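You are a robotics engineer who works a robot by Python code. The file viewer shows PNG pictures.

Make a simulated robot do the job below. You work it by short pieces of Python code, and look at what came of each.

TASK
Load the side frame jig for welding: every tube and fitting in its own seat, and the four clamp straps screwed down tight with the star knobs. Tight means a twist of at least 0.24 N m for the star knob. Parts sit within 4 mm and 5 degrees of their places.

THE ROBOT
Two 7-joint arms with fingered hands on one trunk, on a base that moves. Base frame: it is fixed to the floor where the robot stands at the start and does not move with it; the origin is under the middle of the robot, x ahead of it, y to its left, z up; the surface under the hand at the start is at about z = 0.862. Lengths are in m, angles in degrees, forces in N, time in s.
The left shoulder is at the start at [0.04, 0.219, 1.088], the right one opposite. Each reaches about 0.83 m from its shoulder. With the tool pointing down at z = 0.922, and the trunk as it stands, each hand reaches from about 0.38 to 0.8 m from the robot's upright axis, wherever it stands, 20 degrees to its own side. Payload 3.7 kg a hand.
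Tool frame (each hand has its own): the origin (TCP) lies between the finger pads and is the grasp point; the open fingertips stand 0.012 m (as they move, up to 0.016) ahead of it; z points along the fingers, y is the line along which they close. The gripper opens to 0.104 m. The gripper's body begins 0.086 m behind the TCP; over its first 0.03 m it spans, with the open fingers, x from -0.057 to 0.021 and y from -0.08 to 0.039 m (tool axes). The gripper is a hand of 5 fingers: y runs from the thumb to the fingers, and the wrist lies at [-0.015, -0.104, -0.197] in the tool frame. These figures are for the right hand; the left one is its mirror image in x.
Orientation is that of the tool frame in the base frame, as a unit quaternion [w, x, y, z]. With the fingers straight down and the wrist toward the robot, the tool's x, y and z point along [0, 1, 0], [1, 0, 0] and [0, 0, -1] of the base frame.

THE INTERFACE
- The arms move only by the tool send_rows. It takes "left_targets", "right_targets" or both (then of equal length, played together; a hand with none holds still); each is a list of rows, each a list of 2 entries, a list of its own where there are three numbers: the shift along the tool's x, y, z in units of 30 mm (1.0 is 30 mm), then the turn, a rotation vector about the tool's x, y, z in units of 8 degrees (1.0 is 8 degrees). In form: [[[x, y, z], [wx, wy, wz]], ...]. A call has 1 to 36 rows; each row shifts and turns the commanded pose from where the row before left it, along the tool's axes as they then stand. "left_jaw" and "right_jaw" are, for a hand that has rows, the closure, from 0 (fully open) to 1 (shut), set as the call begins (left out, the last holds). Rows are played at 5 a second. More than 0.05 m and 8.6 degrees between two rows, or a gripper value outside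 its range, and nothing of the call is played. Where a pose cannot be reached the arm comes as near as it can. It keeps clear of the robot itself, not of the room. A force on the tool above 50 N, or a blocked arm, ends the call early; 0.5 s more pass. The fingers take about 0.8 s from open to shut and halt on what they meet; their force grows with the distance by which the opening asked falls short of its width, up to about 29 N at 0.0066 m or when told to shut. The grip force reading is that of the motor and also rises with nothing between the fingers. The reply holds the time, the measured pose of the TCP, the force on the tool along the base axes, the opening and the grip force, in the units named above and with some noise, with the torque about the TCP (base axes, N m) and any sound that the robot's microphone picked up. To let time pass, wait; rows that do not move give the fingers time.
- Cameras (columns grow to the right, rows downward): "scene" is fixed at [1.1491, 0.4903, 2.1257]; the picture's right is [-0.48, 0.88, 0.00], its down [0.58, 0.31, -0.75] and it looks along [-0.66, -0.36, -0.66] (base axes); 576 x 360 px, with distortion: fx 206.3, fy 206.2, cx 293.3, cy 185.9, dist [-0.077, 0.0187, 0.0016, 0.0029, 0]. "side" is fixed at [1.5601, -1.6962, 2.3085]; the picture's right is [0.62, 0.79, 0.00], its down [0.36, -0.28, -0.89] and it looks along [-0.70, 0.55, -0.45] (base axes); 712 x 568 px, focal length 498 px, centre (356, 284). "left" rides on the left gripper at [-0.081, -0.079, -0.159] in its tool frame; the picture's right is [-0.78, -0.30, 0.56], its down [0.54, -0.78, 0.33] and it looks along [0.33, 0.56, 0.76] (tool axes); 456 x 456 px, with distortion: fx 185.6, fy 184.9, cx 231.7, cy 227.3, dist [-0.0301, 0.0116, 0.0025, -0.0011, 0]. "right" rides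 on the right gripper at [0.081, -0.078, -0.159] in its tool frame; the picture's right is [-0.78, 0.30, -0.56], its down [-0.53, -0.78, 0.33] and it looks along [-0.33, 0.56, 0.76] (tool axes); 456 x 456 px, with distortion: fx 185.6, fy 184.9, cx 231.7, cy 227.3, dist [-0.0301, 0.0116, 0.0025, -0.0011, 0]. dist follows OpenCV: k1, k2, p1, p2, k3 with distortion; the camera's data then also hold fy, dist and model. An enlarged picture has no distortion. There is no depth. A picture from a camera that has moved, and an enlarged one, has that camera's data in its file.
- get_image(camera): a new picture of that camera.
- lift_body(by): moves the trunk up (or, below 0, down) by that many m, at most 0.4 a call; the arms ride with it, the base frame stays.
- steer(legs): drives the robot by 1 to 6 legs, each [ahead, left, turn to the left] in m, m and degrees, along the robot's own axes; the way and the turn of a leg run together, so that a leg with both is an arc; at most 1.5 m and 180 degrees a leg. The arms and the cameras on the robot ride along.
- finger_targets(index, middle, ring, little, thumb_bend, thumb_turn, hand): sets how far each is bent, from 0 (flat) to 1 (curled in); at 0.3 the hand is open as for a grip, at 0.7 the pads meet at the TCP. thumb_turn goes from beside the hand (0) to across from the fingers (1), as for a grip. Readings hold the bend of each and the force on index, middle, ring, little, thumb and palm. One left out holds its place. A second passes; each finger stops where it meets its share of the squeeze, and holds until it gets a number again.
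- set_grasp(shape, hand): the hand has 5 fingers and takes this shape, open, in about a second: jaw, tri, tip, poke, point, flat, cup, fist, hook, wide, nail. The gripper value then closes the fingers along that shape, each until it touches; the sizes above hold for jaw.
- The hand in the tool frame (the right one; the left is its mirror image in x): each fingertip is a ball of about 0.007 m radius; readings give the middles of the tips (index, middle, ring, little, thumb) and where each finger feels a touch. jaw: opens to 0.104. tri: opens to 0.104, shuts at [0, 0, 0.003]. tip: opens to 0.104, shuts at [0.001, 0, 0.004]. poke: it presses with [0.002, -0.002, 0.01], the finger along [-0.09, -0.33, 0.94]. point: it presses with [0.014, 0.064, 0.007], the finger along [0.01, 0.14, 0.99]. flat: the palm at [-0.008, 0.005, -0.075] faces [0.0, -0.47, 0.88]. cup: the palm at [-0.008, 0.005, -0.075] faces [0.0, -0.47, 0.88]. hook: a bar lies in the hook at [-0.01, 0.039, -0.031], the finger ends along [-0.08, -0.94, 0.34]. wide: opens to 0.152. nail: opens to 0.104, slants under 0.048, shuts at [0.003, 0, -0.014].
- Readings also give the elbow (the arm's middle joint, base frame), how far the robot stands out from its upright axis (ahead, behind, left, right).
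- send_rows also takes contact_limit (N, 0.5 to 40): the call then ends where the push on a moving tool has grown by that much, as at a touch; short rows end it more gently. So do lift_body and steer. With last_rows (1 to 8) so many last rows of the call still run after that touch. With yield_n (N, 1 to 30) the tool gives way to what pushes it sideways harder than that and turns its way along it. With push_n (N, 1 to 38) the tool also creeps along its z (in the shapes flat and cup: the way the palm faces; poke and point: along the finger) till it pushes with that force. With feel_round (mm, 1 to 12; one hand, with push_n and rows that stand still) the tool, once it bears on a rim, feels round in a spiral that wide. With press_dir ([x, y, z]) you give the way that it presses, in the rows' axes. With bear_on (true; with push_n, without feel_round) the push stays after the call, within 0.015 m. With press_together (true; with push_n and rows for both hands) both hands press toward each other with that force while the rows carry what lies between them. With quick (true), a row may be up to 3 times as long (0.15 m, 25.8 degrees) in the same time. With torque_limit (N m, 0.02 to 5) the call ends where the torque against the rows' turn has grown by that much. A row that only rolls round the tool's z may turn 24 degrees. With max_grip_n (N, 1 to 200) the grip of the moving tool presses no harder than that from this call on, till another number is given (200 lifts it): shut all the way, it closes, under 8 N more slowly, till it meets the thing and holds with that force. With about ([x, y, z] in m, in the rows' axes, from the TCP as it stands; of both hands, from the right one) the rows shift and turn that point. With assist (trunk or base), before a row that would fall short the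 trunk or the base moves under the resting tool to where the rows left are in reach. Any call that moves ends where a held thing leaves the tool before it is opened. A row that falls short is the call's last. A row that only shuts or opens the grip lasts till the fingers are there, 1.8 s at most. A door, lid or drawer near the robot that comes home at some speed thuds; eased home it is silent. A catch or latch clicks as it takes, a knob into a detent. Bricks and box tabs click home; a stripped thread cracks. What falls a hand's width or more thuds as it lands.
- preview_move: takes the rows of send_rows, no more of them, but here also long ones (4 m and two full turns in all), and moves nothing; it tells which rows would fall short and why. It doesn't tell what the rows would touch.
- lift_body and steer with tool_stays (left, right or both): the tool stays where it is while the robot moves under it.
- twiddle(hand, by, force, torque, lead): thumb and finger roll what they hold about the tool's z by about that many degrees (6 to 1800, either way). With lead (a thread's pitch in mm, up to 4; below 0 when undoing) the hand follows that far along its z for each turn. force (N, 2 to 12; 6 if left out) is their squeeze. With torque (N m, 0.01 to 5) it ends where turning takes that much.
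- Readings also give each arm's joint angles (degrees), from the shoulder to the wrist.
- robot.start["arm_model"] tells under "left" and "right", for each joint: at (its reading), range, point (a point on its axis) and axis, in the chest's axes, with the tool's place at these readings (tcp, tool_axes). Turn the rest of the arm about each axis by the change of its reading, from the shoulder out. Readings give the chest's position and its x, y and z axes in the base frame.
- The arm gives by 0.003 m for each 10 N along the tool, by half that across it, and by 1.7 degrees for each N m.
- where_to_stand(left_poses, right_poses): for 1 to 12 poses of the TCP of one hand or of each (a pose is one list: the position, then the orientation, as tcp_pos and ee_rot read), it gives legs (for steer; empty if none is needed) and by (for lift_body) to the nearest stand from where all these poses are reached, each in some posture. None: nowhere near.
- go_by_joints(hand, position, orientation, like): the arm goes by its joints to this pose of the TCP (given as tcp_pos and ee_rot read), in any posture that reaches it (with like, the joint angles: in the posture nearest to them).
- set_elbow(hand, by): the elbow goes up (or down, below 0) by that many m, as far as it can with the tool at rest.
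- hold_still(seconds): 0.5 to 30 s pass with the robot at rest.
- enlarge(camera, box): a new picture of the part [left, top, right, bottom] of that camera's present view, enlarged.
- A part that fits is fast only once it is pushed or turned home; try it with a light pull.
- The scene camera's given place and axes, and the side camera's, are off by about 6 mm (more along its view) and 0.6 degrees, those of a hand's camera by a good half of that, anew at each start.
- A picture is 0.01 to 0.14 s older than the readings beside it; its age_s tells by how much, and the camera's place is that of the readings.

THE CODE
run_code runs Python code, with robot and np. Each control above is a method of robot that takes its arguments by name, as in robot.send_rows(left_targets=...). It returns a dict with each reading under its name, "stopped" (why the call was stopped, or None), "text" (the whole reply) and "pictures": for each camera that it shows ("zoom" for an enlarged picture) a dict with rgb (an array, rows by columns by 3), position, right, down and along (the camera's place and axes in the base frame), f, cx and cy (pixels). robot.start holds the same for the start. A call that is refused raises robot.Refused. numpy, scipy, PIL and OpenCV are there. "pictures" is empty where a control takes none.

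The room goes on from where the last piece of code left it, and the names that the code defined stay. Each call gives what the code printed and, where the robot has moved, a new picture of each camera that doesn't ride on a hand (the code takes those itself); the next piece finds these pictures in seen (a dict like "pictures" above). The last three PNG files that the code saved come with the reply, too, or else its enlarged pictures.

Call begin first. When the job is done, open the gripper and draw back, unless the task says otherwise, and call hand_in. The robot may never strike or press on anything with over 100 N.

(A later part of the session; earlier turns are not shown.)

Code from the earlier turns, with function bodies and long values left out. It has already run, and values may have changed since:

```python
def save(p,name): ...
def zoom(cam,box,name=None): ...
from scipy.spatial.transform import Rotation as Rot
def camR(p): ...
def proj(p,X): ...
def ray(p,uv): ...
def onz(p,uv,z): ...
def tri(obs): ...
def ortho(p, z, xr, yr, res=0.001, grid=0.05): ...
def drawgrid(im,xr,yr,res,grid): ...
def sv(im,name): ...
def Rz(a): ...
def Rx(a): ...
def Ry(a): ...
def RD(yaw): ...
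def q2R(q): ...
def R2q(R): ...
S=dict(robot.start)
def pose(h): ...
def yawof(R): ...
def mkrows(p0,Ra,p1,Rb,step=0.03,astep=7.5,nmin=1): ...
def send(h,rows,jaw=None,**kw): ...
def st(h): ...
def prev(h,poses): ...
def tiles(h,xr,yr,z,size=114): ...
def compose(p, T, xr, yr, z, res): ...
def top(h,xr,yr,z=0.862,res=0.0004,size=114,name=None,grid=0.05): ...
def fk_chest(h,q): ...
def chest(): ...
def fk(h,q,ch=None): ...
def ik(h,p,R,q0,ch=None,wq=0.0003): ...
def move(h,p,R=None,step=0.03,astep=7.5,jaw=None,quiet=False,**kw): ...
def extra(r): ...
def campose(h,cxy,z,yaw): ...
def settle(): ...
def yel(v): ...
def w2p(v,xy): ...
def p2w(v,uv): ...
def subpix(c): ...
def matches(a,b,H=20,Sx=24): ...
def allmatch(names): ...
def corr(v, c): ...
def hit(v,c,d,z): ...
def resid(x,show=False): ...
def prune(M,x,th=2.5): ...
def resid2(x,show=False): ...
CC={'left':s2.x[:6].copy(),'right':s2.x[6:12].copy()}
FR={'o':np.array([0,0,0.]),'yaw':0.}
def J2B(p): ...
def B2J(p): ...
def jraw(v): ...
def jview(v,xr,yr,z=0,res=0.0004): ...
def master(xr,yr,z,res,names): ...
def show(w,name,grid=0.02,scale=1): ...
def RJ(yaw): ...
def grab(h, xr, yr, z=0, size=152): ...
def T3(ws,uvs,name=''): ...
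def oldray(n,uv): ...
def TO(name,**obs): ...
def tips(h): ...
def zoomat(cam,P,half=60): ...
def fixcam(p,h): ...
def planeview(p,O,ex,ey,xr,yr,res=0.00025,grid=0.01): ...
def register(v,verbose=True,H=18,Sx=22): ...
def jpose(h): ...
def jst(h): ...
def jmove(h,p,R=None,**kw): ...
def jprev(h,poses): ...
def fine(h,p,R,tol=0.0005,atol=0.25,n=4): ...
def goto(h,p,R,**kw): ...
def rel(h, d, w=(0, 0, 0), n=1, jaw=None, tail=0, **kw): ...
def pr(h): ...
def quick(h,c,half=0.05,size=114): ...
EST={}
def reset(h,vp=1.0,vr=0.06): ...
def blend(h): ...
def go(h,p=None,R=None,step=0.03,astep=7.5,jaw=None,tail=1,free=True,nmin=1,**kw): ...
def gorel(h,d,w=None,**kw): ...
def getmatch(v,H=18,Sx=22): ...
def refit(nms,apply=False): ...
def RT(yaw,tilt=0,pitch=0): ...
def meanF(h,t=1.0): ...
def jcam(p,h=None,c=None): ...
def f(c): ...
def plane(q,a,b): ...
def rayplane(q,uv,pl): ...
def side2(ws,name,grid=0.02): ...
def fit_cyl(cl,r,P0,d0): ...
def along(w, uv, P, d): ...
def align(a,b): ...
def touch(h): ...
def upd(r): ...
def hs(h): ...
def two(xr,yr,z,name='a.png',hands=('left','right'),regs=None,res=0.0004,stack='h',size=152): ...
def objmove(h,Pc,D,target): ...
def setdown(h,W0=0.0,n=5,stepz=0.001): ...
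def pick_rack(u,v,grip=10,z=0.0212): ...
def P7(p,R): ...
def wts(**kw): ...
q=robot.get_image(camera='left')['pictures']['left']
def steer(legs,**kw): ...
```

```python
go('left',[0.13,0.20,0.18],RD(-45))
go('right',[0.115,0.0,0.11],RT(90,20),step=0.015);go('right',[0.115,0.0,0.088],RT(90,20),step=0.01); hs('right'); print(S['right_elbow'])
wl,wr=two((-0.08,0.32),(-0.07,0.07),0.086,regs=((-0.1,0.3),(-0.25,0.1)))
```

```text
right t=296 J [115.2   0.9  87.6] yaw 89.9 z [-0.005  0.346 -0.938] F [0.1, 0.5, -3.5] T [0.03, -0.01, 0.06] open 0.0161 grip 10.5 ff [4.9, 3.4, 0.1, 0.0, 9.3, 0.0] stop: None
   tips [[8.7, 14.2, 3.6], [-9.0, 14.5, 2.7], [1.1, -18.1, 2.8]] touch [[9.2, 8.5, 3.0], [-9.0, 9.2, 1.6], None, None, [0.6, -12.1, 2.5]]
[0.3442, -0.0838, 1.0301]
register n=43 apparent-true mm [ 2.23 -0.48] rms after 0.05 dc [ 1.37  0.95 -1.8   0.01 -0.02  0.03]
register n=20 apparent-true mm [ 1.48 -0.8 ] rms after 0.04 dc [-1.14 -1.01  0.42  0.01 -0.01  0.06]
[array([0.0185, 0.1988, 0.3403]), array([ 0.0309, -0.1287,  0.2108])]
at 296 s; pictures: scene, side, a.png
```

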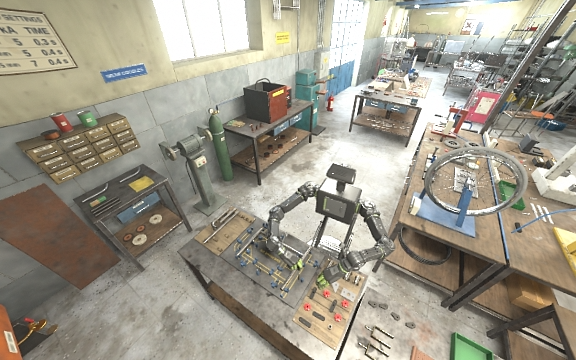

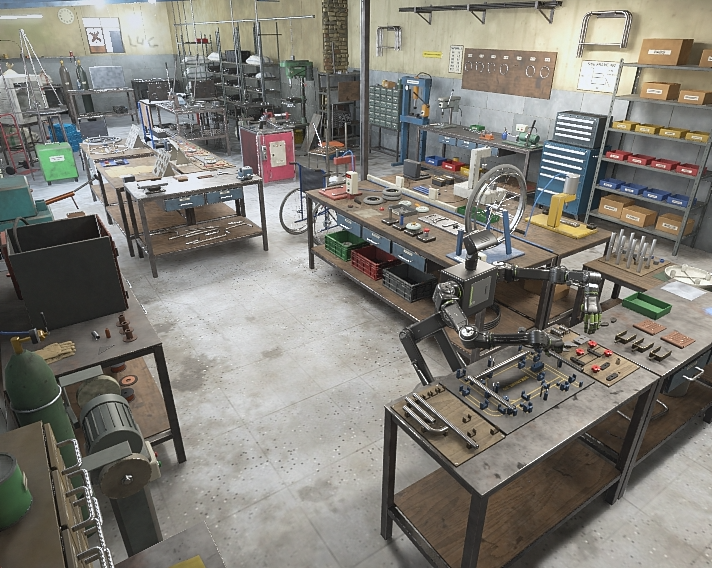

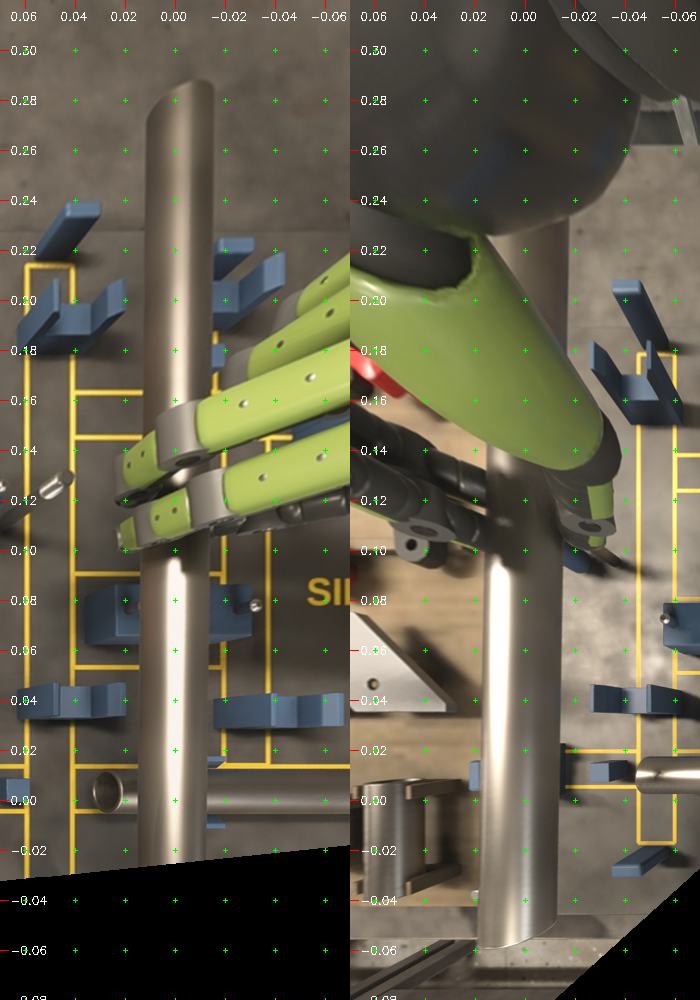

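```python
Pt,dt=fit_cyl([(wl,[(146,125),(141,560),(138,860),(214,90),(209,560),(206,855)]),(wr,[(135,560),(128,940),(219,230),(213,590),(207,920)])],0.011,[0.115,0,0.086],[1,0,0])
print(np.degrees(dt)); En=along(wr,(167,934),Pt,dt); Ef=along(wl,(180,104),Pt,dt); print(En,Ef,np.linalg.norm(Ef-En))
Pc=(En+Ef)/2
p,Rn,off=objmove('right',Pc,align(dt,[1,0,0]),[0.115,0.0003,0.058]); print(off)
go('right',p,Rn,step=0.005,contact_limit=3); hs('right')
wl,wr=two((-0.08,0.32),(-0.07,0.07),0.058,regs=((-0.1,0.3),(-0.25,0.1)))
```

```text
axis P [115.   -0.3  85.4] d [ 0.9999 -0.0136 -0.0037] res [-0.3 -0.2 -0.3 -0.3 -0.3 -0.2 -0.2 -0.1 -0.1 -0.1 -0.2]
[57.2901 -0.7782 -0.2097]
[-0.0532  0.0019  0.086 ] [ 0.2794 -0.0026  0.0848] 0.332643886341649
[0.0019 0.0007 0.0024]
right t=298 J [118.7   1.2  60.2] yaw 90.7 z [ 0.001  0.343 -0.939] F [-0.2, 0.3, -2.1] T [-0.02, 0.03, -0.02] open 0.0159 grip 9.9 ff [4.8, 3.7, 0.0, 0.1, 9.4, 0.0] stop: None
   tips [[8.7, 14.2, 3.6], [-9.0, 14.5, 2.7], [1.1, -18.1, 2.8]] touch [[8.3, 8.9, 2.3], [-8.9, 9.0, 1.2], None, None, [0.6, -12.6, 2.2]]
register n=42 apparent-true mm [ 2.25 -0.6 ] rms after 0.05 dc [ 1.67  0.7  -2.04 -0.01 -0.08  0.06]
register n=18 apparent-true mm [ 0.45 -0.6 ] rms after 0.03 dc [-0.07 -0.98 -0.81  0.01  0.05  0.02]
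[array([0.0182, 0.1985, 0.3404]), array([ 0.033 , -0.1288,  0.1837])]
at 298 s; pictures: scene, side, a.png
```

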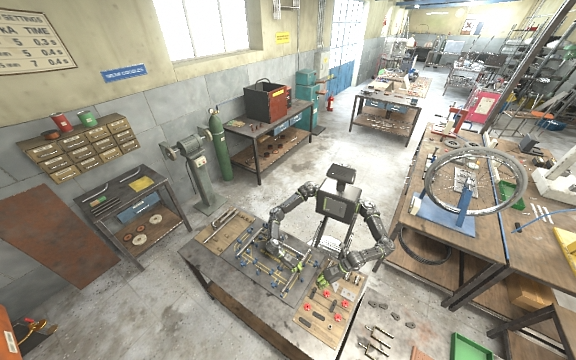

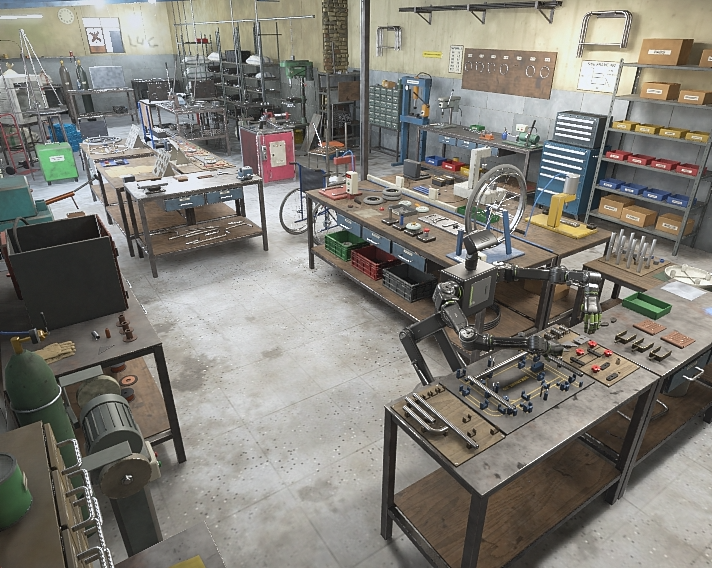

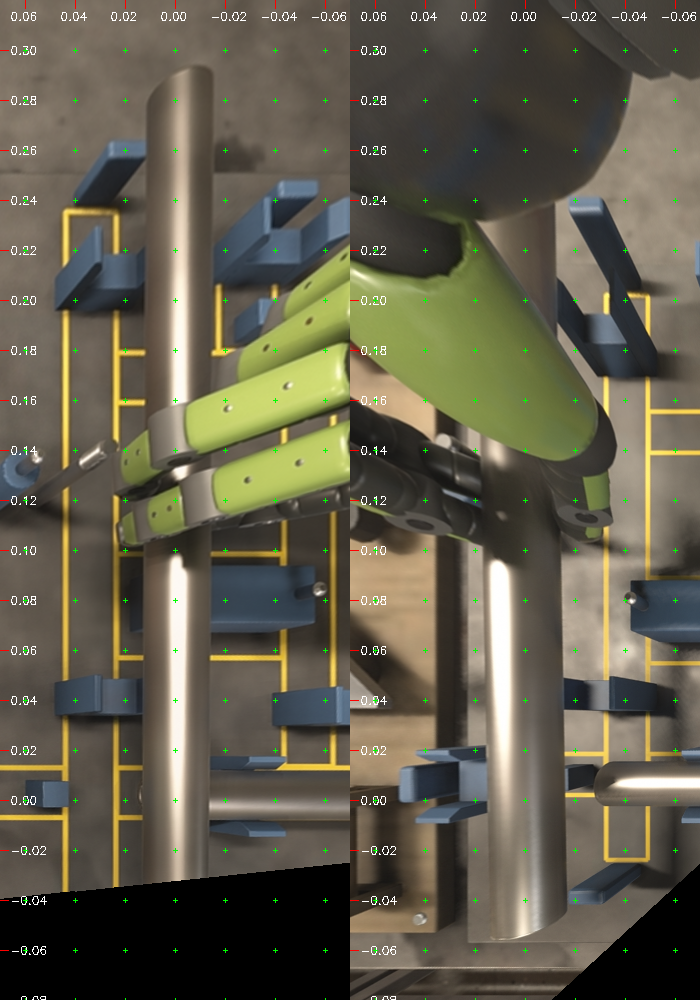

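```python
Pt,dt=fit_cyl([(wl,[(147,100),(145,560),(143,880),(213,70),(211,560),(209,875)]),(wr,[(134,560),(139,935),(205,210),(211,590),(217,912)])],0.011,[0.115,0,0.058],[1,0,0])
print(np.degrees(dt)); En=along(wr,(178,924),Pt,dt); Ef=along(wl,(180,86),Pt,dt); print(En,Ef,np.linalg.norm(Ef-En))
Pc=(En+Ef)/2; print(Pc,EST['right']['p'],jpose('right')[0])
# the landing error of the last move is partly in Pc: correct with gain 0.7
tgt=np.array([0.115,0.0003,0.05]); d=tgt-Pc; d[:2]*=0.7
D=align(dt,[1,0,0]); off=D@(EST['right']['p']-Pc)
go('right',Pc+d+off,D@EST['right']['R'],step=0.004,contact_limit=3,free=False); hs('right')
ok=gorel('right',[0,0,-0.026],step=0.003,contact_limit=3.5,free=False); hs('right'); print(meanF('right',0.5),jpose('right')[0]-off)
wl,wr=two((-0.08,0.32),(-0.07,0.07),0.027,regs=((-0.1,0.3),(-0.25,0.1)))
```

```text
axis P [115.   -0.2  58.9] d [0.9999 0.0045 0.0134] res [-0.3 -0.3 -0.1 -0.4 -0.2 -0.2 -0.5  0.1 -0.2 -0.3 -0. ]
[57.2901  0.2556  0.7681]
[-0.0501 -0.001   0.0567] [0.2825 0.0005 0.0612] 0.3325994835589929
[ 0.1162 -0.0002  0.0589] [0.1174 0.001  0.0604] [0.1187 0.0012 0.0602]
right t=299 J [115.7   1.1  52.9] yaw 90.4 z [-0.01   0.345 -0.939] F [0.1, -0.4, -2.3] T [0.04, -0.04, -0.02] open 0.0163 grip 10.0 ff [4.7, 3.8, 0.0, 0.0, 9.4, 0.0] stop: None
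   tips [[8.7, 14.2, 3.6], [-9.0, 14.5, 2.7], [-0.1, -18.1, 2.5]] touch [[8.6, 8.5, 2.6], [-8.4, 8.5, 2.1], None, None, [0.3, -12.0, 1.5]]
NOTE: stopped in row 10 (right hand): the force on the tool changed by as much as was asked; the commanded pose now lies on the row's line, as far along as the tool got
right t=301 J [115.4   1.4  28.5] yaw 90.6 z [-0.013  0.344 -0.939] F [-1.0, -0.5, -0.8] T [0.0, 0.02, 0.02] open 0.0171 grip 10.5 ff [5.2, 3.9, 0.0, 0.0, 10.1, 0.1] stop: stopped in row 10 (right hand): the force on the tool changed by as much as was asked; the commanded pose now lies on the row's line, as far along as the tool got
   tips [[8.7, 14.2, 3.6], [-9.0, 14.5, 2.7], [-0.5, -16.9, 3.4]] touch [[8.3, 8.9, 2.5], [-9.2, 9.4, 1.3], None, None, [0.1, -12.1, 1.7]]
[-0.44 -0.31 -1.13] [0.1142 0.0001 0.0272]
register n=30 apparent-true mm [ 2.22 -0.51] rms after 0.04 dc [ 1.52  0.65 -2.07 -0.03 -0.05  0.04]
register n=9 apparent-true mm [ 1.55 -0.53] rms after 0.02 dc [-1.2  -0.65  0.71 -0.04 -0.02  0.03]
[array([0.0182, 0.1985, 0.3406]), array([ 0.0332, -0.1286,  0.1528])]
at 302 s; pictures: scene, side, a.png
```

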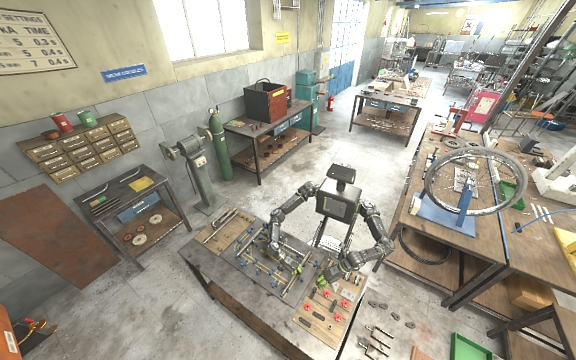

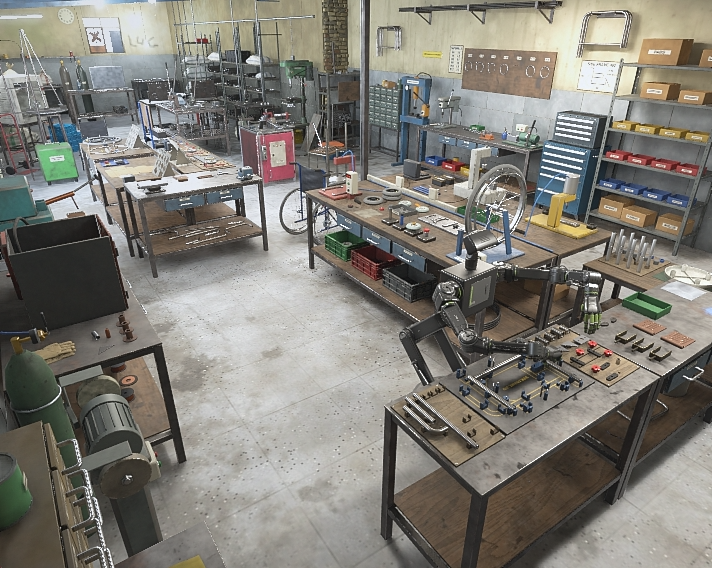

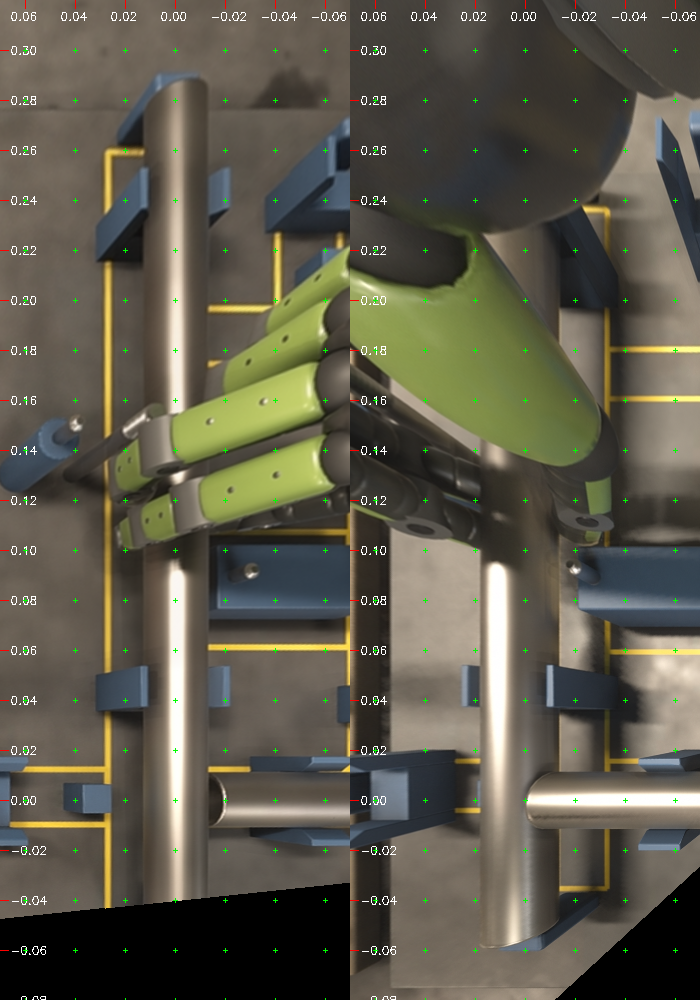

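```python
setdown('right')
go('right',jaw=0.70,tail=3); hs('right')
gorel('right',[0,0,0.05],step=0.005,contact_limit=3); gorel('right',[0,0,0.04]); go('right',[0.11,-0.12,0.14],RD(70)); hs('right')
wl,wr=two((-0.08,0.32),(-0.07,0.07),0.027,regs=((-0.1,0.3),(-0.25,0.1)))
steer([[-0.018,-0.256,-0.4]]); jst('right'); jst('left')
```

```text
setdown 1 [-0.16 -1.56 -0.39]
right t=305 J [115.6   2.   28.5] yaw 90.4 z [-0.01   0.345 -0.939] F [0.3, 0.4, -0.5] T [-0.01, -0.01, 0.02] open 0.0314 grip 0.1 ff [0.0, 0.0, 0.1, 0.1, 0.0, 0.0] stop: None
   tips [[8.9, 23.1, 4.1], [-9.1, 23.0, 3.7], [-0.5, -23.6, 3.2]] touch [None, None, None, None, None]
right t=310 J [ 107.3 -122.   139.4] yaw 69.9 z [-0.001  0.004 -1.   ] F [1.1, -0.5, -0.4] T [-0.01, 0.04, 0.02] open 0.0314 grip 0.0 ff [0.1, 0.0, 0.0, 0.1, 0.1, 0.1] stop: None
   tips [[8.9, 23.1, 4.1], [-9.1, 23.0, 3.7], [-0.5, -23.6, 3.2]] touch [None, None, None, None, None]
register n=57 apparent-true mm [ 2.26 -0.46] rms after 0.06 dc [ 1.33  0.66 -2.09 -0.03 -0.03  0.05]
register n=59 apparent-true mm [0.38 0.04] rms after 0.05 dc [-0.63  0.06 -0.24 -0.    0.09  0.05]
[array([0.0183, 0.1982, 0.3406]), array([ 0.0014, -0.1672,  0.2994])]
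steer:  [-0.0026, -0.0011, -0.0]
right t=313 J [ 108.1 -379.9  139.7] yaw 69.6 z [ 0.007  0.005 -1.   ] F [-0.1, -0.3, 0.4] T [0.03, -0.01, 0.04] open 0.0314 grip 0.1 ff [0.1, 0.1, 0.0, 0.1, 0.0, 0.0] stop: None
left t=313 J [131.1 -59.1 180.9] yaw -45.1 z [-0.002 -0.001 -1.   ] F [0.6, -0.6, 0.2] T [-0.03, -0.01, 0.03] open 0.1038 grip 0.0 ff [0.1, 0.1, 0.0, 0.0, 0.0, 0.0] stop: None
at 313 s; pictures: scene, side, a.png
```

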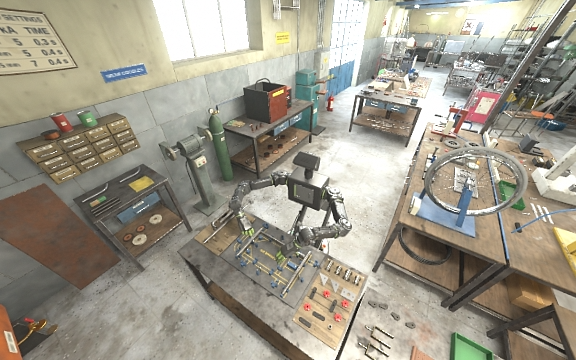

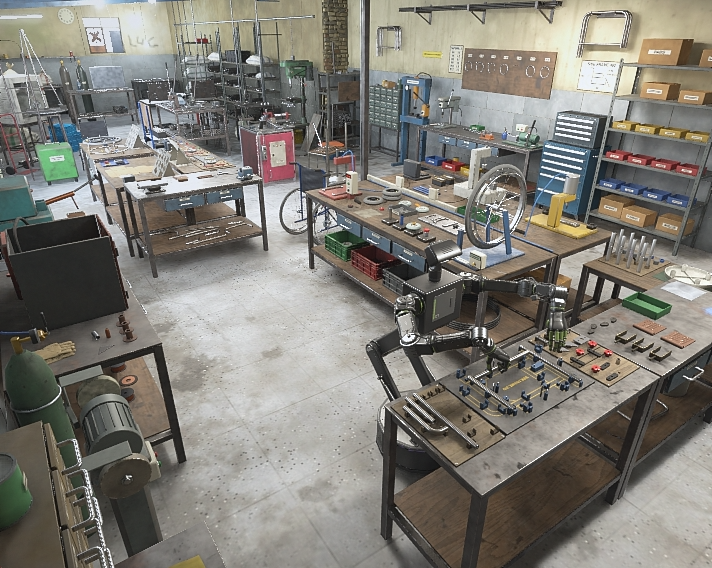

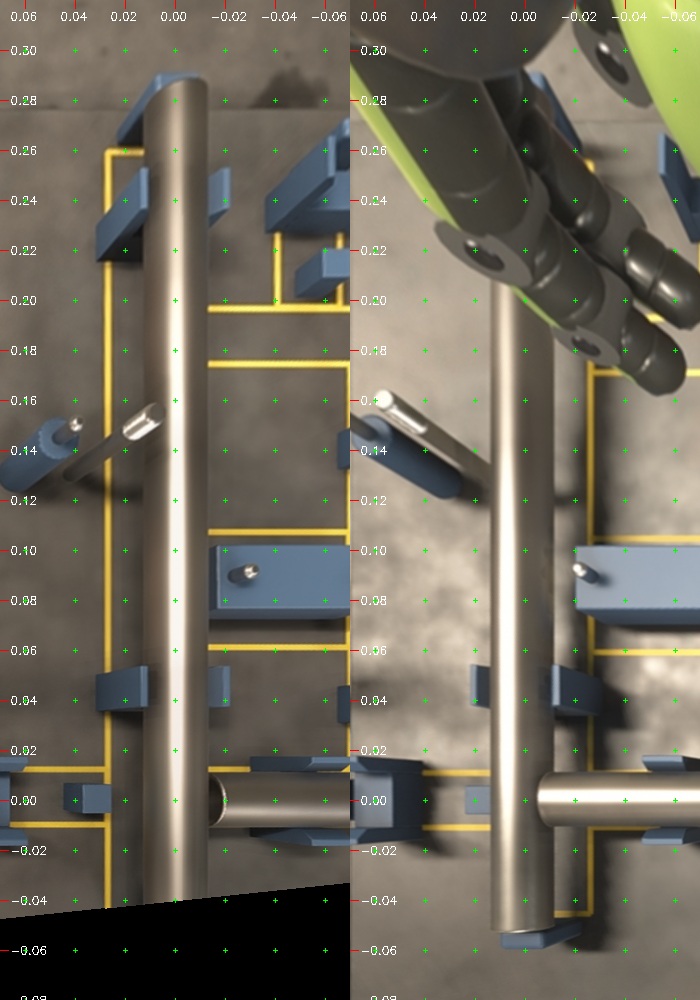

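```python
go('left',[0.12,0.12,0.2],RD(-45))
for tl in (-25,-35,-45):
    print(tl,jprev('right',[([0.117,-0.672,0.11],RT(90,0)),([0.117,-0.5,0.13],RT(90,tl)),([0.16,-0.35,0.13],RT(135,tl)),([0.2,-0.19,0.12],RT(180,tl)),([0.2,-0.19,0.03],RT(180,tl))]))
    q=np.array(S['right_joint angles'])
    for pp,yw in (([0.117,-0.5,0.13],90),([0.16,-0.35,0.13],135),([0.2,-0.19,0.03],180)):
        q,err=ik('right',J2B(pp),Rz(FR['yaw'])@RT(yw,tl),q)
    print(q.round(0),err)
```

```text
-25 right hand would fall short: row 2, 6, 7, 8, 9 (row 2: the arm is stretched; short by 0.034 m and 2.0 degrees; no clear posture reaches the last pose from here; it does with the base 0.2 m ahead and 0.0 to the left; with assist the robot looks for a place from which the rows are in reach)
[  91.  -18.  -81.    8.   87.  -92. -152.] 0.519686930871757
-35 right hand would fall short: row 2, 7, 8, 9 (row 2: the arm is stretched; short by 0.034 m and 2.0 degrees; no clear posture reaches the last pose from here; it does with the base 0.1 m ahead and 0.0 to the left; it does with the tool turned by [-2.0, -30.0, 0.0] degrees about the base axes; with assist the robot looks for a place from which the rows are in reach)
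[  92.  -19.  -92.    8.   93.  -87. -150.] 0.2867963092835818
-45 right hand would fall short: row 2, 8, 9 (row 2: the arm is stretched; short by 0.034 m and 2.0 degrees; no clear posture reaches the last pose from here; it does with the base 0.1 m ahead and 0.0 to the left; it does with the tool turned by [7.0, -11.0, 7.0] degrees about the base axes; with assist the robot looks for a place from which the rows are in reach)
[  91.  -21.  -96.    8.   93.  -82. -148.] 0.060219084850847655
at 315 s; pictures: scene, side
```

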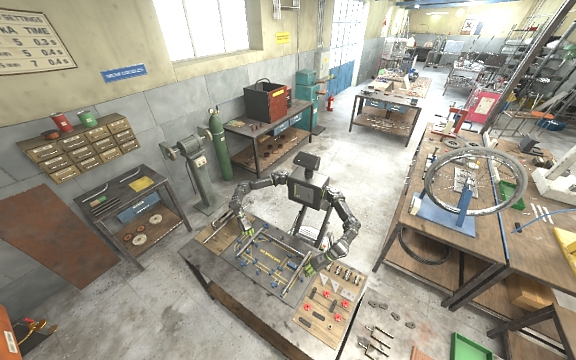

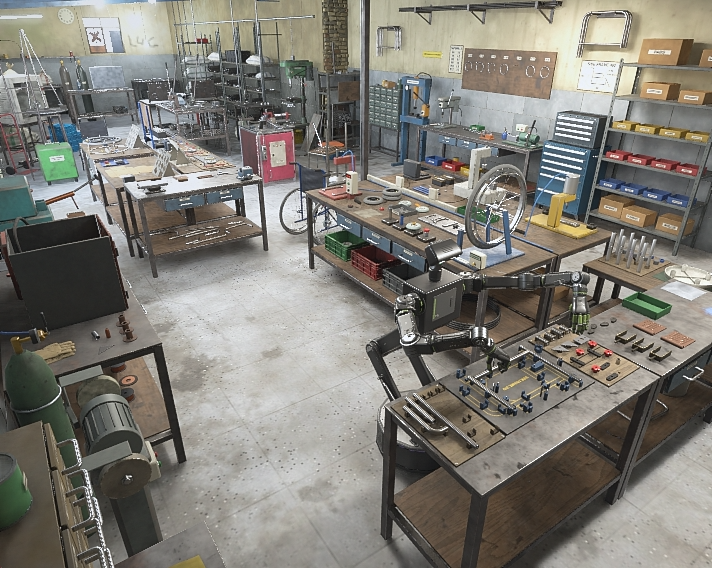

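```python
L=[([0.117,-0.672,0.02],RT(90,0)),([0.117,-0.672,0.10],RT(90,0)),([0.2,-0.19,0.11],RT(180,-25)),([0.2,-0.19,0.03],RT(180,-25))]
print(wts(right=L))
L2=[([0.02,-0.716,0.02],RT(90,0)),([0.02,-0.716,0.10],RT(90,0)),([0.115,-0.105,0.03],RT(90,25)),([0.115,-0.105,0.1],RT(90,25))]
print(wts(right=L2))
L3=[([0.07,-0.76,0.02],RT(90,0)),([0.07,-0.76,0.10],RT(90,0)),([0.11,-0.467,0.03],RT(90,0))]
print(wts(right=L3)); print(wts(right=L+L2+L3))
def chk(h,L,bx,by,hd,q=None,dz=0):
    ch=(np.array([bx+0.002,by,S['chest position'][2]+dz]),Rz(hd)); q=np.array(S[h+'_joint angles']) if q is None else q
    for p,R in L:
        q,err=ik(h,J2B(p),Rz(FR['yaw'])@R,q,ch); print('  ',np.round(p,3),q.round(0),'err %.3f'%err,'elbow',fk(h,q,ch)[2][3].round(2))
for bx,by,hd in ((0,-0.05,40),(0,-0.1,45)):
    print(bx,by,hd); chk('right',L[:2]+[([0.16,-0.35,0.13],RT(135,-10))]+L[2:]+L2+L3,bx,by,hd)
```

```text
legs: [[0.0, -0.15, 0.0], [0.0, 0.0, 60.0]]
by: 0.0
legs: [[0.0, -0.075, 0.0], [0.0, 0.0, 30.0]]
by: 0.0
legs: [[0.0, -0.225, 0.0], [0.0, 0.0, 15.0]]
by: 0.0
legs: [[0.0, -0.15, 0.0], [0.0, 0.0, 60.0]]
by: 0.0
0 -0.05 40
   [ 0.117 -0.672  0.02 ] [101. 115. -95.  65. 121. -95. -93.] err 0.000 elbow [ 0.28 -0.49  1.07]
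   [ 0.117 -0.672  0.1  ] [  97.  113.  -78.   64.  117. -106.  -86.] err 0.000 elbow [ 0.29 -0.49  1.08]
   [ 0.16 -0.35  0.13] [  98.   72.  -80.   74.  115. -106.  -82.] err 0.000 elbow [ 0.45 -0.35  1.11]
   [ 0.2  -0.19  0.11] [  99.   41.  -87.   53.  101. -108. -121.] err 0.000 elbow [ 0.49 -0.18  1.14]
   [ 0.2  -0.19  0.03] [  91.   43.  -89.   57.  100.  -99. -121.] err 0.000 elbow [ 0.49 -0.19  1.1 ]
   [ 0.02  -0.716  0.02 ] [  86.  132.  -93.   78.  130.  -91. -101.] err 0.000 elbow [ 0.18 -0.51  1.11]
   [ 0.02  -0.716  0.1  ] [  79.  132.  -79.   77.  133. -100.  -96.] err 0.000 elbow [ 0.18 -0.51  1.13]
   [ 0.115 -0.105  0.03 ] [ 78.  68. -87.  95. 124. -27. -45.] err 0.000 elbow [ 0.46 -0.33  1.07]
   [ 0.115 -0.105  0.1  ] [ 87.  69. -86.  97. 120. -35. -35.] err 0.000 elbow [ 0.46 -0.33  1.09]
   [ 0.07 -0.76  0.02] [  90.  119.  -94.   53.  127. -101. -110.] err 0.000 elbow [ 0.25 -0.5   1.09]
   [ 0.07 -0.76  0.1 ] [  80.  118.  -76.   51.  126. -109. -104.] err 0.000 elbow [ 0.26 -0.5   1.12]
   [ 0.11  -0.467  0.03 ] [ 78. 110. -84.  99. 126. -67. -65.] err 0.000 elbow [ 0.3  -0.48  1.11]
0 -0.1 45
   [ 0.117 -0.672  0.02 ] [103. 124. -94.  77. 118. -93. -86.] err 0.000 elbow [ 0.27 -0.53  1.06]
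   [ 0.117 -0.672  0.1  ] [  98.  121.  -78.   75.  119. -103.  -79.] err 0.000 elbow [ 0.28 -0.53  1.08]
   [ 0.16 -0.35  0.13] [  99.   75.  -81.   77.  116. -104.  -77.] err 0.000 elbow [ 0.47 -0.37  1.11]
   [ 0.2  -0.19  0.11] [ 100.   41.  -88.   51.  101. -107. -119.] err 0.000 elbow [ 0.5  -0.19  1.14]
   [ 0.2  -0.19  0.03] [  92.   43.  -90.   55.  101.  -98. -119.] err 0.000 elbow [ 0.5 -0.2  1.1]
   [ 0.02  -0.716  0.02 ] [  79.  140.  -95.   89.  136.  -83. -100.] err 0.000 elbow [ 0.18 -0.54  1.13]
   [ 0.02  -0.716  0.1  ] [ 72. 142. -82.  88. 141. -91. -95.] err 0.000 elbow [ 0.18 -0.54  1.17]
   [ 0.115 -0.105  0.03 ] [ 81.  68. -91.  95. 120. -23. -38.] err 0.000 elbow [ 0.48 -0.34  1.07]
   [ 0.115 -0.105  0.1  ] [ 91.  69. -91.  97. 115. -31. -28.] err 0.000 elbow [ 0.48 -0.34  1.09]
   [ 0.07 -0.76  0.02] [  92.  130.  -93.   68.  125.  -97. -102.] err 0.000 elbow [ 0.24 -0.54  1.09]
   [ 0.07 -0.76  0.1 ] [  84.  129.  -78.   66.  128. -105.  -96.] err 0.000 elbow [ 0.24 -0.54  1.12]
   [ 0.11  -0.467  0.03 ] [ 81. 113. -86. 105. 123. -63. -58.] err 0.000 elbow [ 0.32 -0.51  1.11]
at 315 s; pictures: scene, side
```

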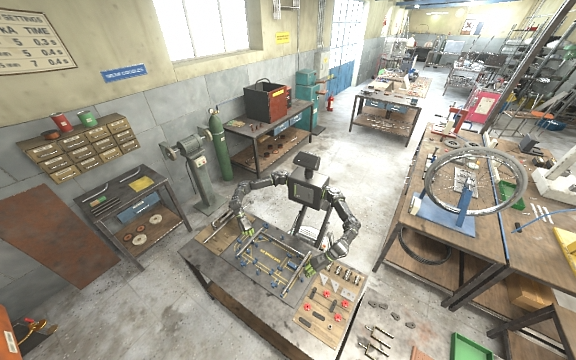

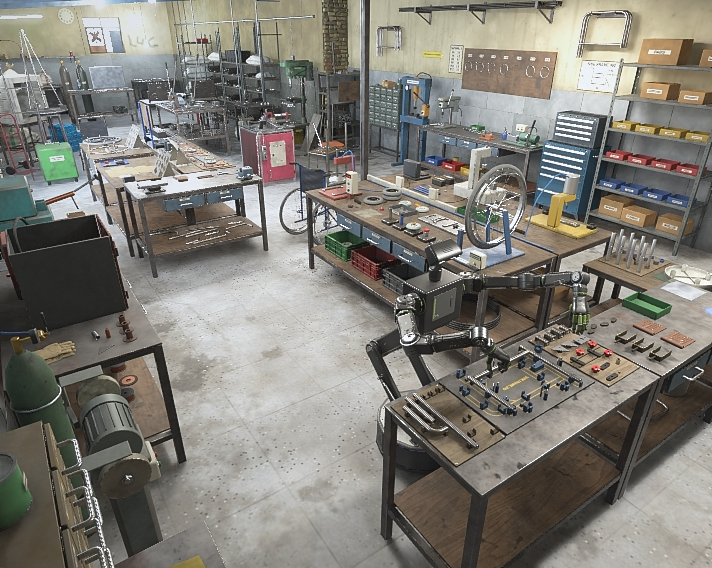

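```python
go('left',[-0.05,0.0,0.2],RD(-10)); 
p=robot.get_image(camera='left')['pictures']['left']; print(p['position']); sv(p['rgb'],'a.png')
sv(ortho(p,0.27,(-0.2,0.5),(-0.45,0.45),0.001),'b.png')
sv(zoom('scene',[270,200,370,280])['rgb'],'c.png')
```

```text
[0.3339 0.1635 1.2214]
at 317 s; pictures: scene, side, a.png, b.png, c.png
```

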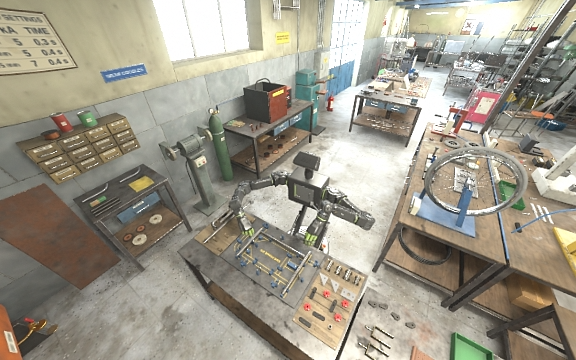

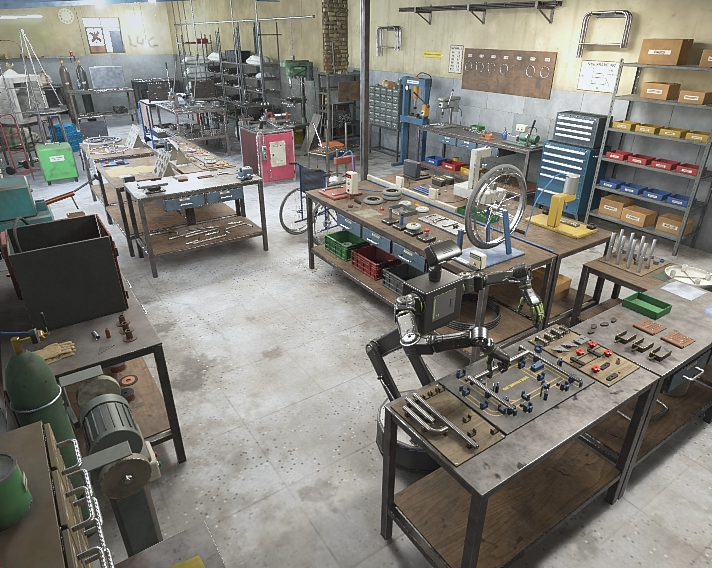

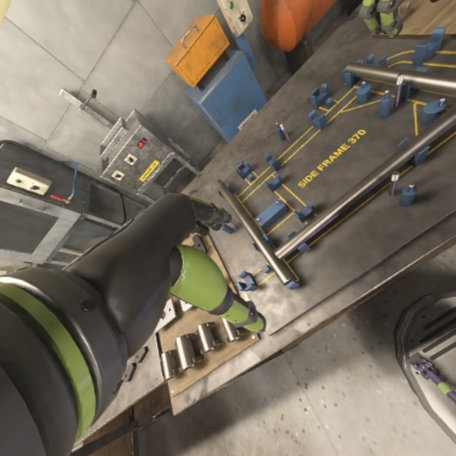

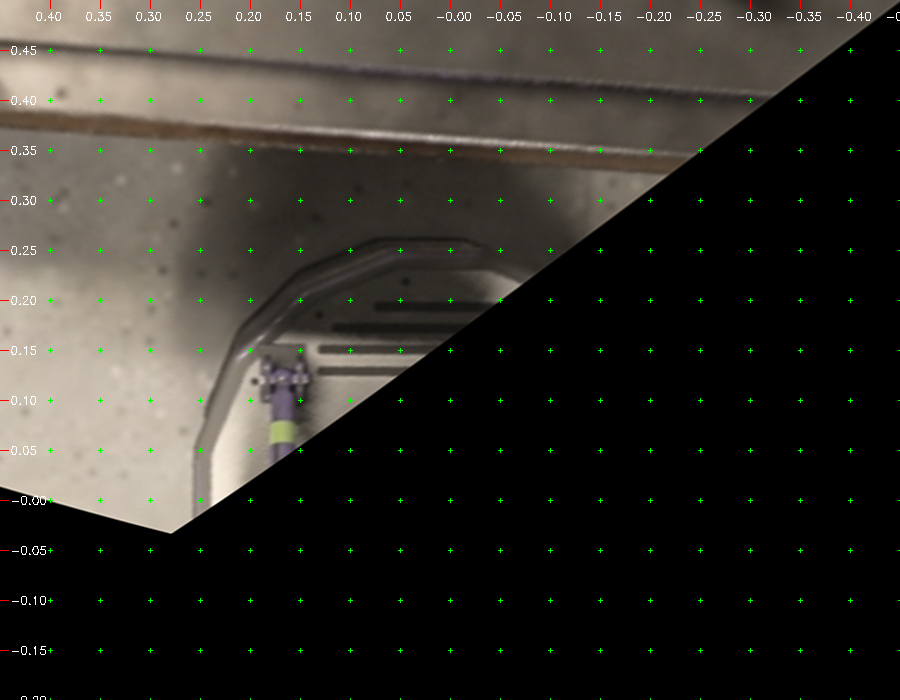

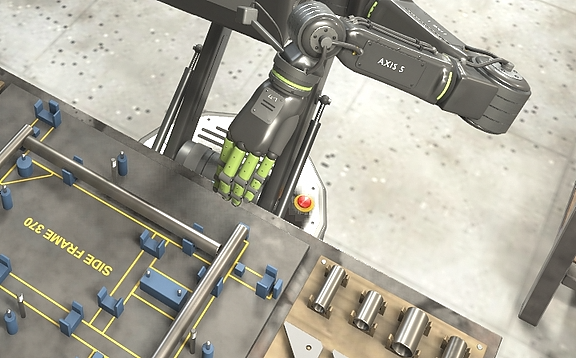

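```python
print(onz(seen['scene'],np.array([[385.,222],[372,268],[425,125]]),0.85),S['left_elbow'])
gorel('right',[0,0,0.03])
steer([[0.015,-0.05,0],[0,0,40]]); jst('right'); jst('left')
print(jprev('right',[([0.13,-0.35,0.15],RT(100,0)),([0.117,-0.672,0.09],RT(90,0)),([0.117,-0.672,0.02],RT(90,0)),([0.117,-0.672,0.12],RT(90,0)),([0.16,-0.35,0.13],RT(135,-10)),([0.2,-0.19,0.11],RT(180,-25)),([0.2,-0.19,0.03],RT(180,-25))]))
print(jprev('left',[([0.05,0.10,0.2],RD(-20))]))
```

```text
[[-0.1034  0.6374  0.85  ]
 [ 0.3345  0.6334  0.85  ]
 [-2.3115  0.8587  0.85  ]] [0.1987, 0.4912, 1.1291]
steer:  [0.0096, -0.0485, 39.2]
right t=322 J [ 77.1 -38.2 171.3] yaw 108.8 z [ 0.003  0.007 -1.   ] F [-0.3, 0.1, 0.3] T [0.0, -0.05, 0.02] open 0.0314 grip 0.0 ff [0.0, 0.1, 0.0, 0.0, 0.0, 0.1] stop: None
left t=322 J [-282.7  157.1  200.6] yaw 29.2 z [ 0.002 -0.001 -1.   ] F [0.2, 0.1, 0.2] T [-0.01, 0.01, -0.01] open 0.1038 grip 0.1 ff [0.1, 0.1, 0.0, 0.0, 0.0, 0.0] stop: None
every row is in reach
every row is in reach
at 321 s; pictures: scene, side
```

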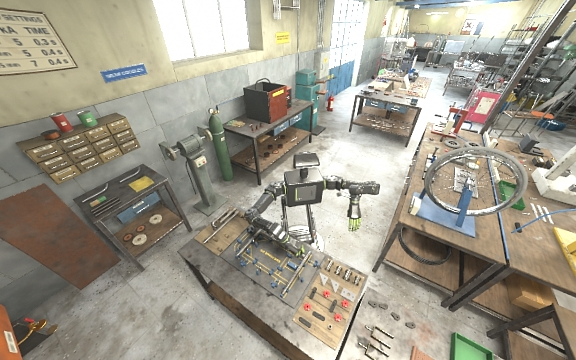

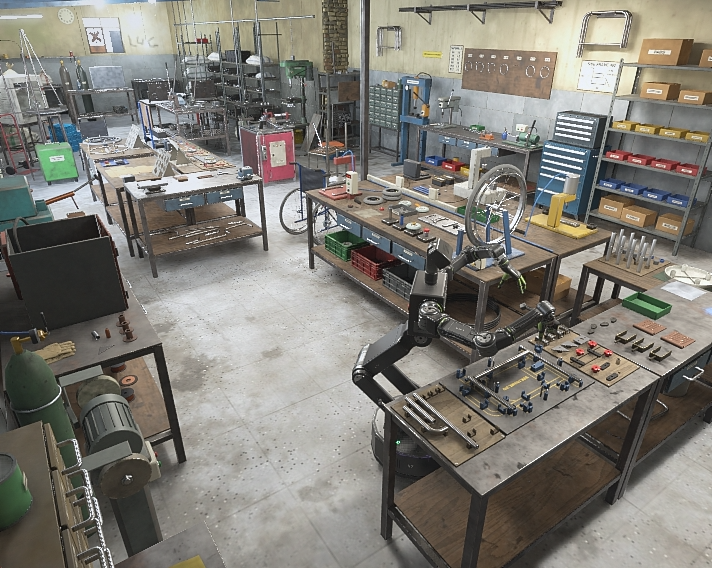

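```python
def check(h,xr=(-0.1,0.3),yr=(-0.5,0.1)):
    v=grab(h,xr,yr); 
    if register(v) is None: return None
    o,Rw=corr(v,CC[h]+v['dc']); o0,Rw0=corr(v,CC[h]); P,_=pose(h)
    dR=Rw@Rw0.T; dP=o+dR@(P-o0)-P
    print('   true-read at TCP (jig axes) mm',(dP@Rz(FR['yaw'])*1e3).round(2),'rot',np.degrees(Rot.from_matrix(dR).as_rotvec()).round(2)); return v
for pp in ([0.1,-0.2,0.13],[0.1,-0.4,0.12],[0.117,-0.55,0.1]):
    go('right',pp,RD(90)); v=check('right')
go('right',[0.117,-0.671,0.08],RD(90)); v=grab('right',(-0.1,0.3),(-0.8,-0.35)); register(v)
show(jview(v,(-0.10,0.32),(-0.82,-0.6),0.018),'a.png')
```

```text
register n=68 apparent-true mm [ 0.12 -0.43] rms after 0.02 dc [-0.03 -0.22  0.28  0.03  0.   -0.01]
   true-read at TCP (jig axes) mm [-0.08  0.41 -0.13] rot [ 0.02 -0.    0.03]
register n=66 apparent-true mm [-0.2  -1.28] rms after 0.08 dc [ 1.29 -0.17 -0.42  0.07 -0.11  0.01]
   true-read at TCP (jig axes) mm [0.37 0.39 0.93] rot [0.01 0.11 0.07]
register n=32 apparent-true mm [-0.33  0.17] rms after 0.12 dc [-0.52  0.85 -0.58  0.04  0.05  0.11]
   true-read at TCP (jig axes) mm [-0.14 -0.98 -0.06] rot [ 0.1   0.03 -0.07]
register n=10 apparent-true mm [-0.16 -0.57] rms after 0.19 dc [ 0.32 -2.33 -1.7  -0.28 -0.01 -0.04]
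at 329 s; pictures: scene, side, a.png
```

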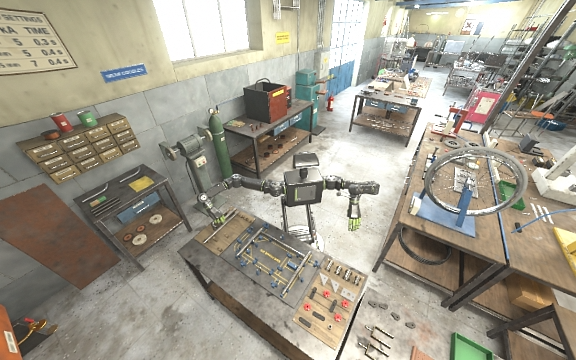

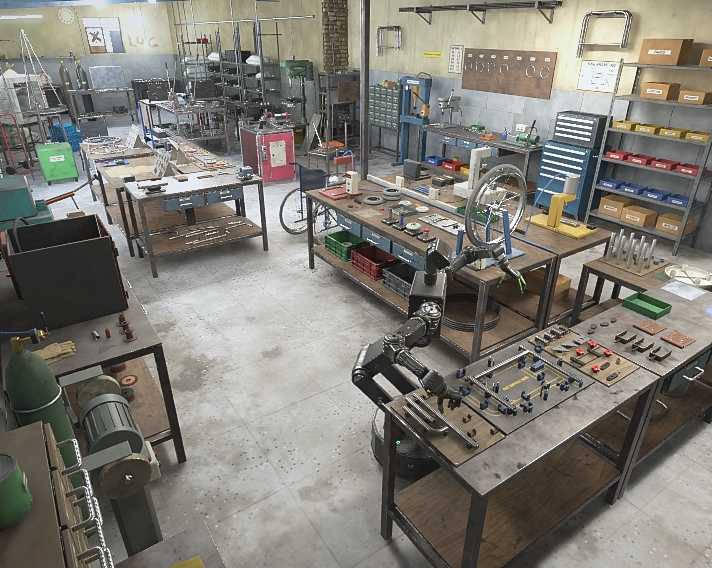

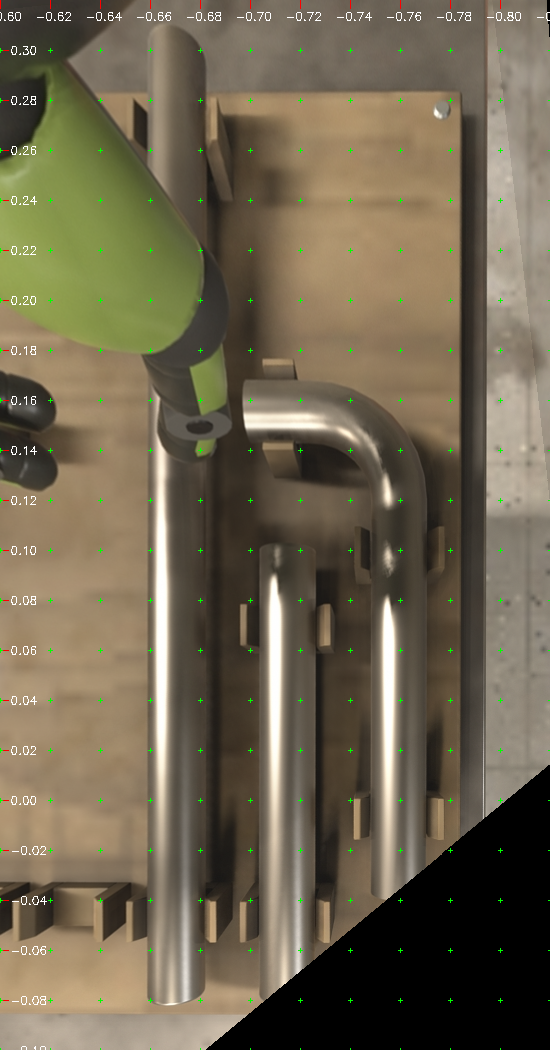

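```python
go('left',[0.0,0.13,0.2],RD(-20))
pick_rack(0.1165,-0.6718,grip=11,z=0.0205)
gorel('right',[0,0,0.10],step=0.015); hs('right')
go('right',[0.16,-0.35,0.13],RT(135,-10),step=0.025,astep=4,tail=0); 
go('right',[0.2,-0.191,0.11],RT(180,-25),step=0.025,astep=4); go('right',[0.2,-0.191,0.088],step=0.01); hs('right')
wl,wr=two((0.13,0.27),(-0.42,0.03),0.086,regs=((-0.02,0.3),(-0.42,0.05)),stack='v')
```

```text
right t=336 J [ 116.6 -671.7   21.1] yaw 89.9 z [ 0.002 -0.002 -1.   ] F [-0.4, -0.6, 0.5] T [0.01, 0.02, 0.02] open 0.0314 grip 0.1 ff [0.0, 0.0, 0.0, 0.0, 0.0, 0.1] stop: None
   tips [[8.9, 23.1, 4.1], [-9.1, 23.0, 3.7], [-0.5, -23.6, 3.2]] touch [None, None, None, None, None]
right t=338 J [ 116.3 -671.9   21. ] yaw 89.9 z [ 0.002 -0.002 -1.   ] F [-0.5, 0.2, 1.6] T [0.0, 0.0, -0.03] open 0.0175 grip 11.1 ff [6.0, 3.9, 0.1, 0.1, 10.0, 0.1] stop: None
   tips [[8.3, 14.4, 4.2], [-8.1, 14.8, 2.3], [-0.3, -18.2, 2.8]] touch [[9.2, 8.9, 4.1], [-9.6, 8.8, 2.4], None, None, [-0.2, -13.3, 3.3]]
[ 0.06  0.13 -2.63]
right t=342 J [ 117.5 -669.2   28.3] yaw 89.9 z [ 0.002 -0.002 -1.   ] F [0.3, 0.4, -2.9] T [0.01, 0.04, -0.03] open 0.0174 grip 10.8 ff [5.3, 4.0, 0.0, 0.1, 9.4, 0.0] stop: None
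   tips [[8.9, 13.7, 3.7], [-8.4, 15.1, 4.2], [-0.3, -18.2, 2.8]] touch [[7.5, 10.3, 4.1], [-9.8, 9.5, 4.2], None, None, [-0.3, -12.6, 3.6]]
right t=344 J [ 118.6 -671.8  130.1] yaw 89.8 z [ 0.002 -0.002 -1.   ] F [0.0, 0.0, -3.0] T [-0.01, -0.02, 0.02] open 0.0174 grip 10.7 ff [5.3, 4.0, 0.0, 0.0, 9.4, 0.0] stop: None
   tips [[8.9, 13.7, 3.7], [-8.4, 15.1, 4.2], [-0.3, -18.2, 2.8]] touch [[7.7, 8.6, 4.0], [-9.1, 9.9, 3.9], None, None, [-0.3, -12.0, 3.5]]
right t=352 J [ 199.1 -190.    87.7] yaw -179.8 z [ 0.422  0.    -0.906] F [0.7, -0.4, -3.7] T [0.02, 0.01, 0.01] open 0.0176 grip 11.2 ff [5.7, 4.5, 0.0, 0.0, 9.1, 0.0] stop: None
   tips [[7.2, 14.1, 3.7], [-8.4, 15.1, 4.2], [-0.3, -18.2, 2.8]] touch [[8.7, 10.6, 3.6], [-9.1, 9.7, 4.5], None, None, [0.7, -11.7, 2.2]]
register n=56 apparent-true mm [-0.07 -0.21] rms after 0.07 dc [ 0.29  0.35 -0.76  0.01 -0.11  0.01]
register n=55 apparent-true mm [-0.55 -0.28] rms after 0.02 dc [ 0.38  0.7  -0.19  0.01 -0.07 -0.05]
[array([-0.1005,  0.0827,  0.3608]), array([ 0.2031, -0.2734,  0.2665])]
at 352 s; pictures: scene, side, a.png
```

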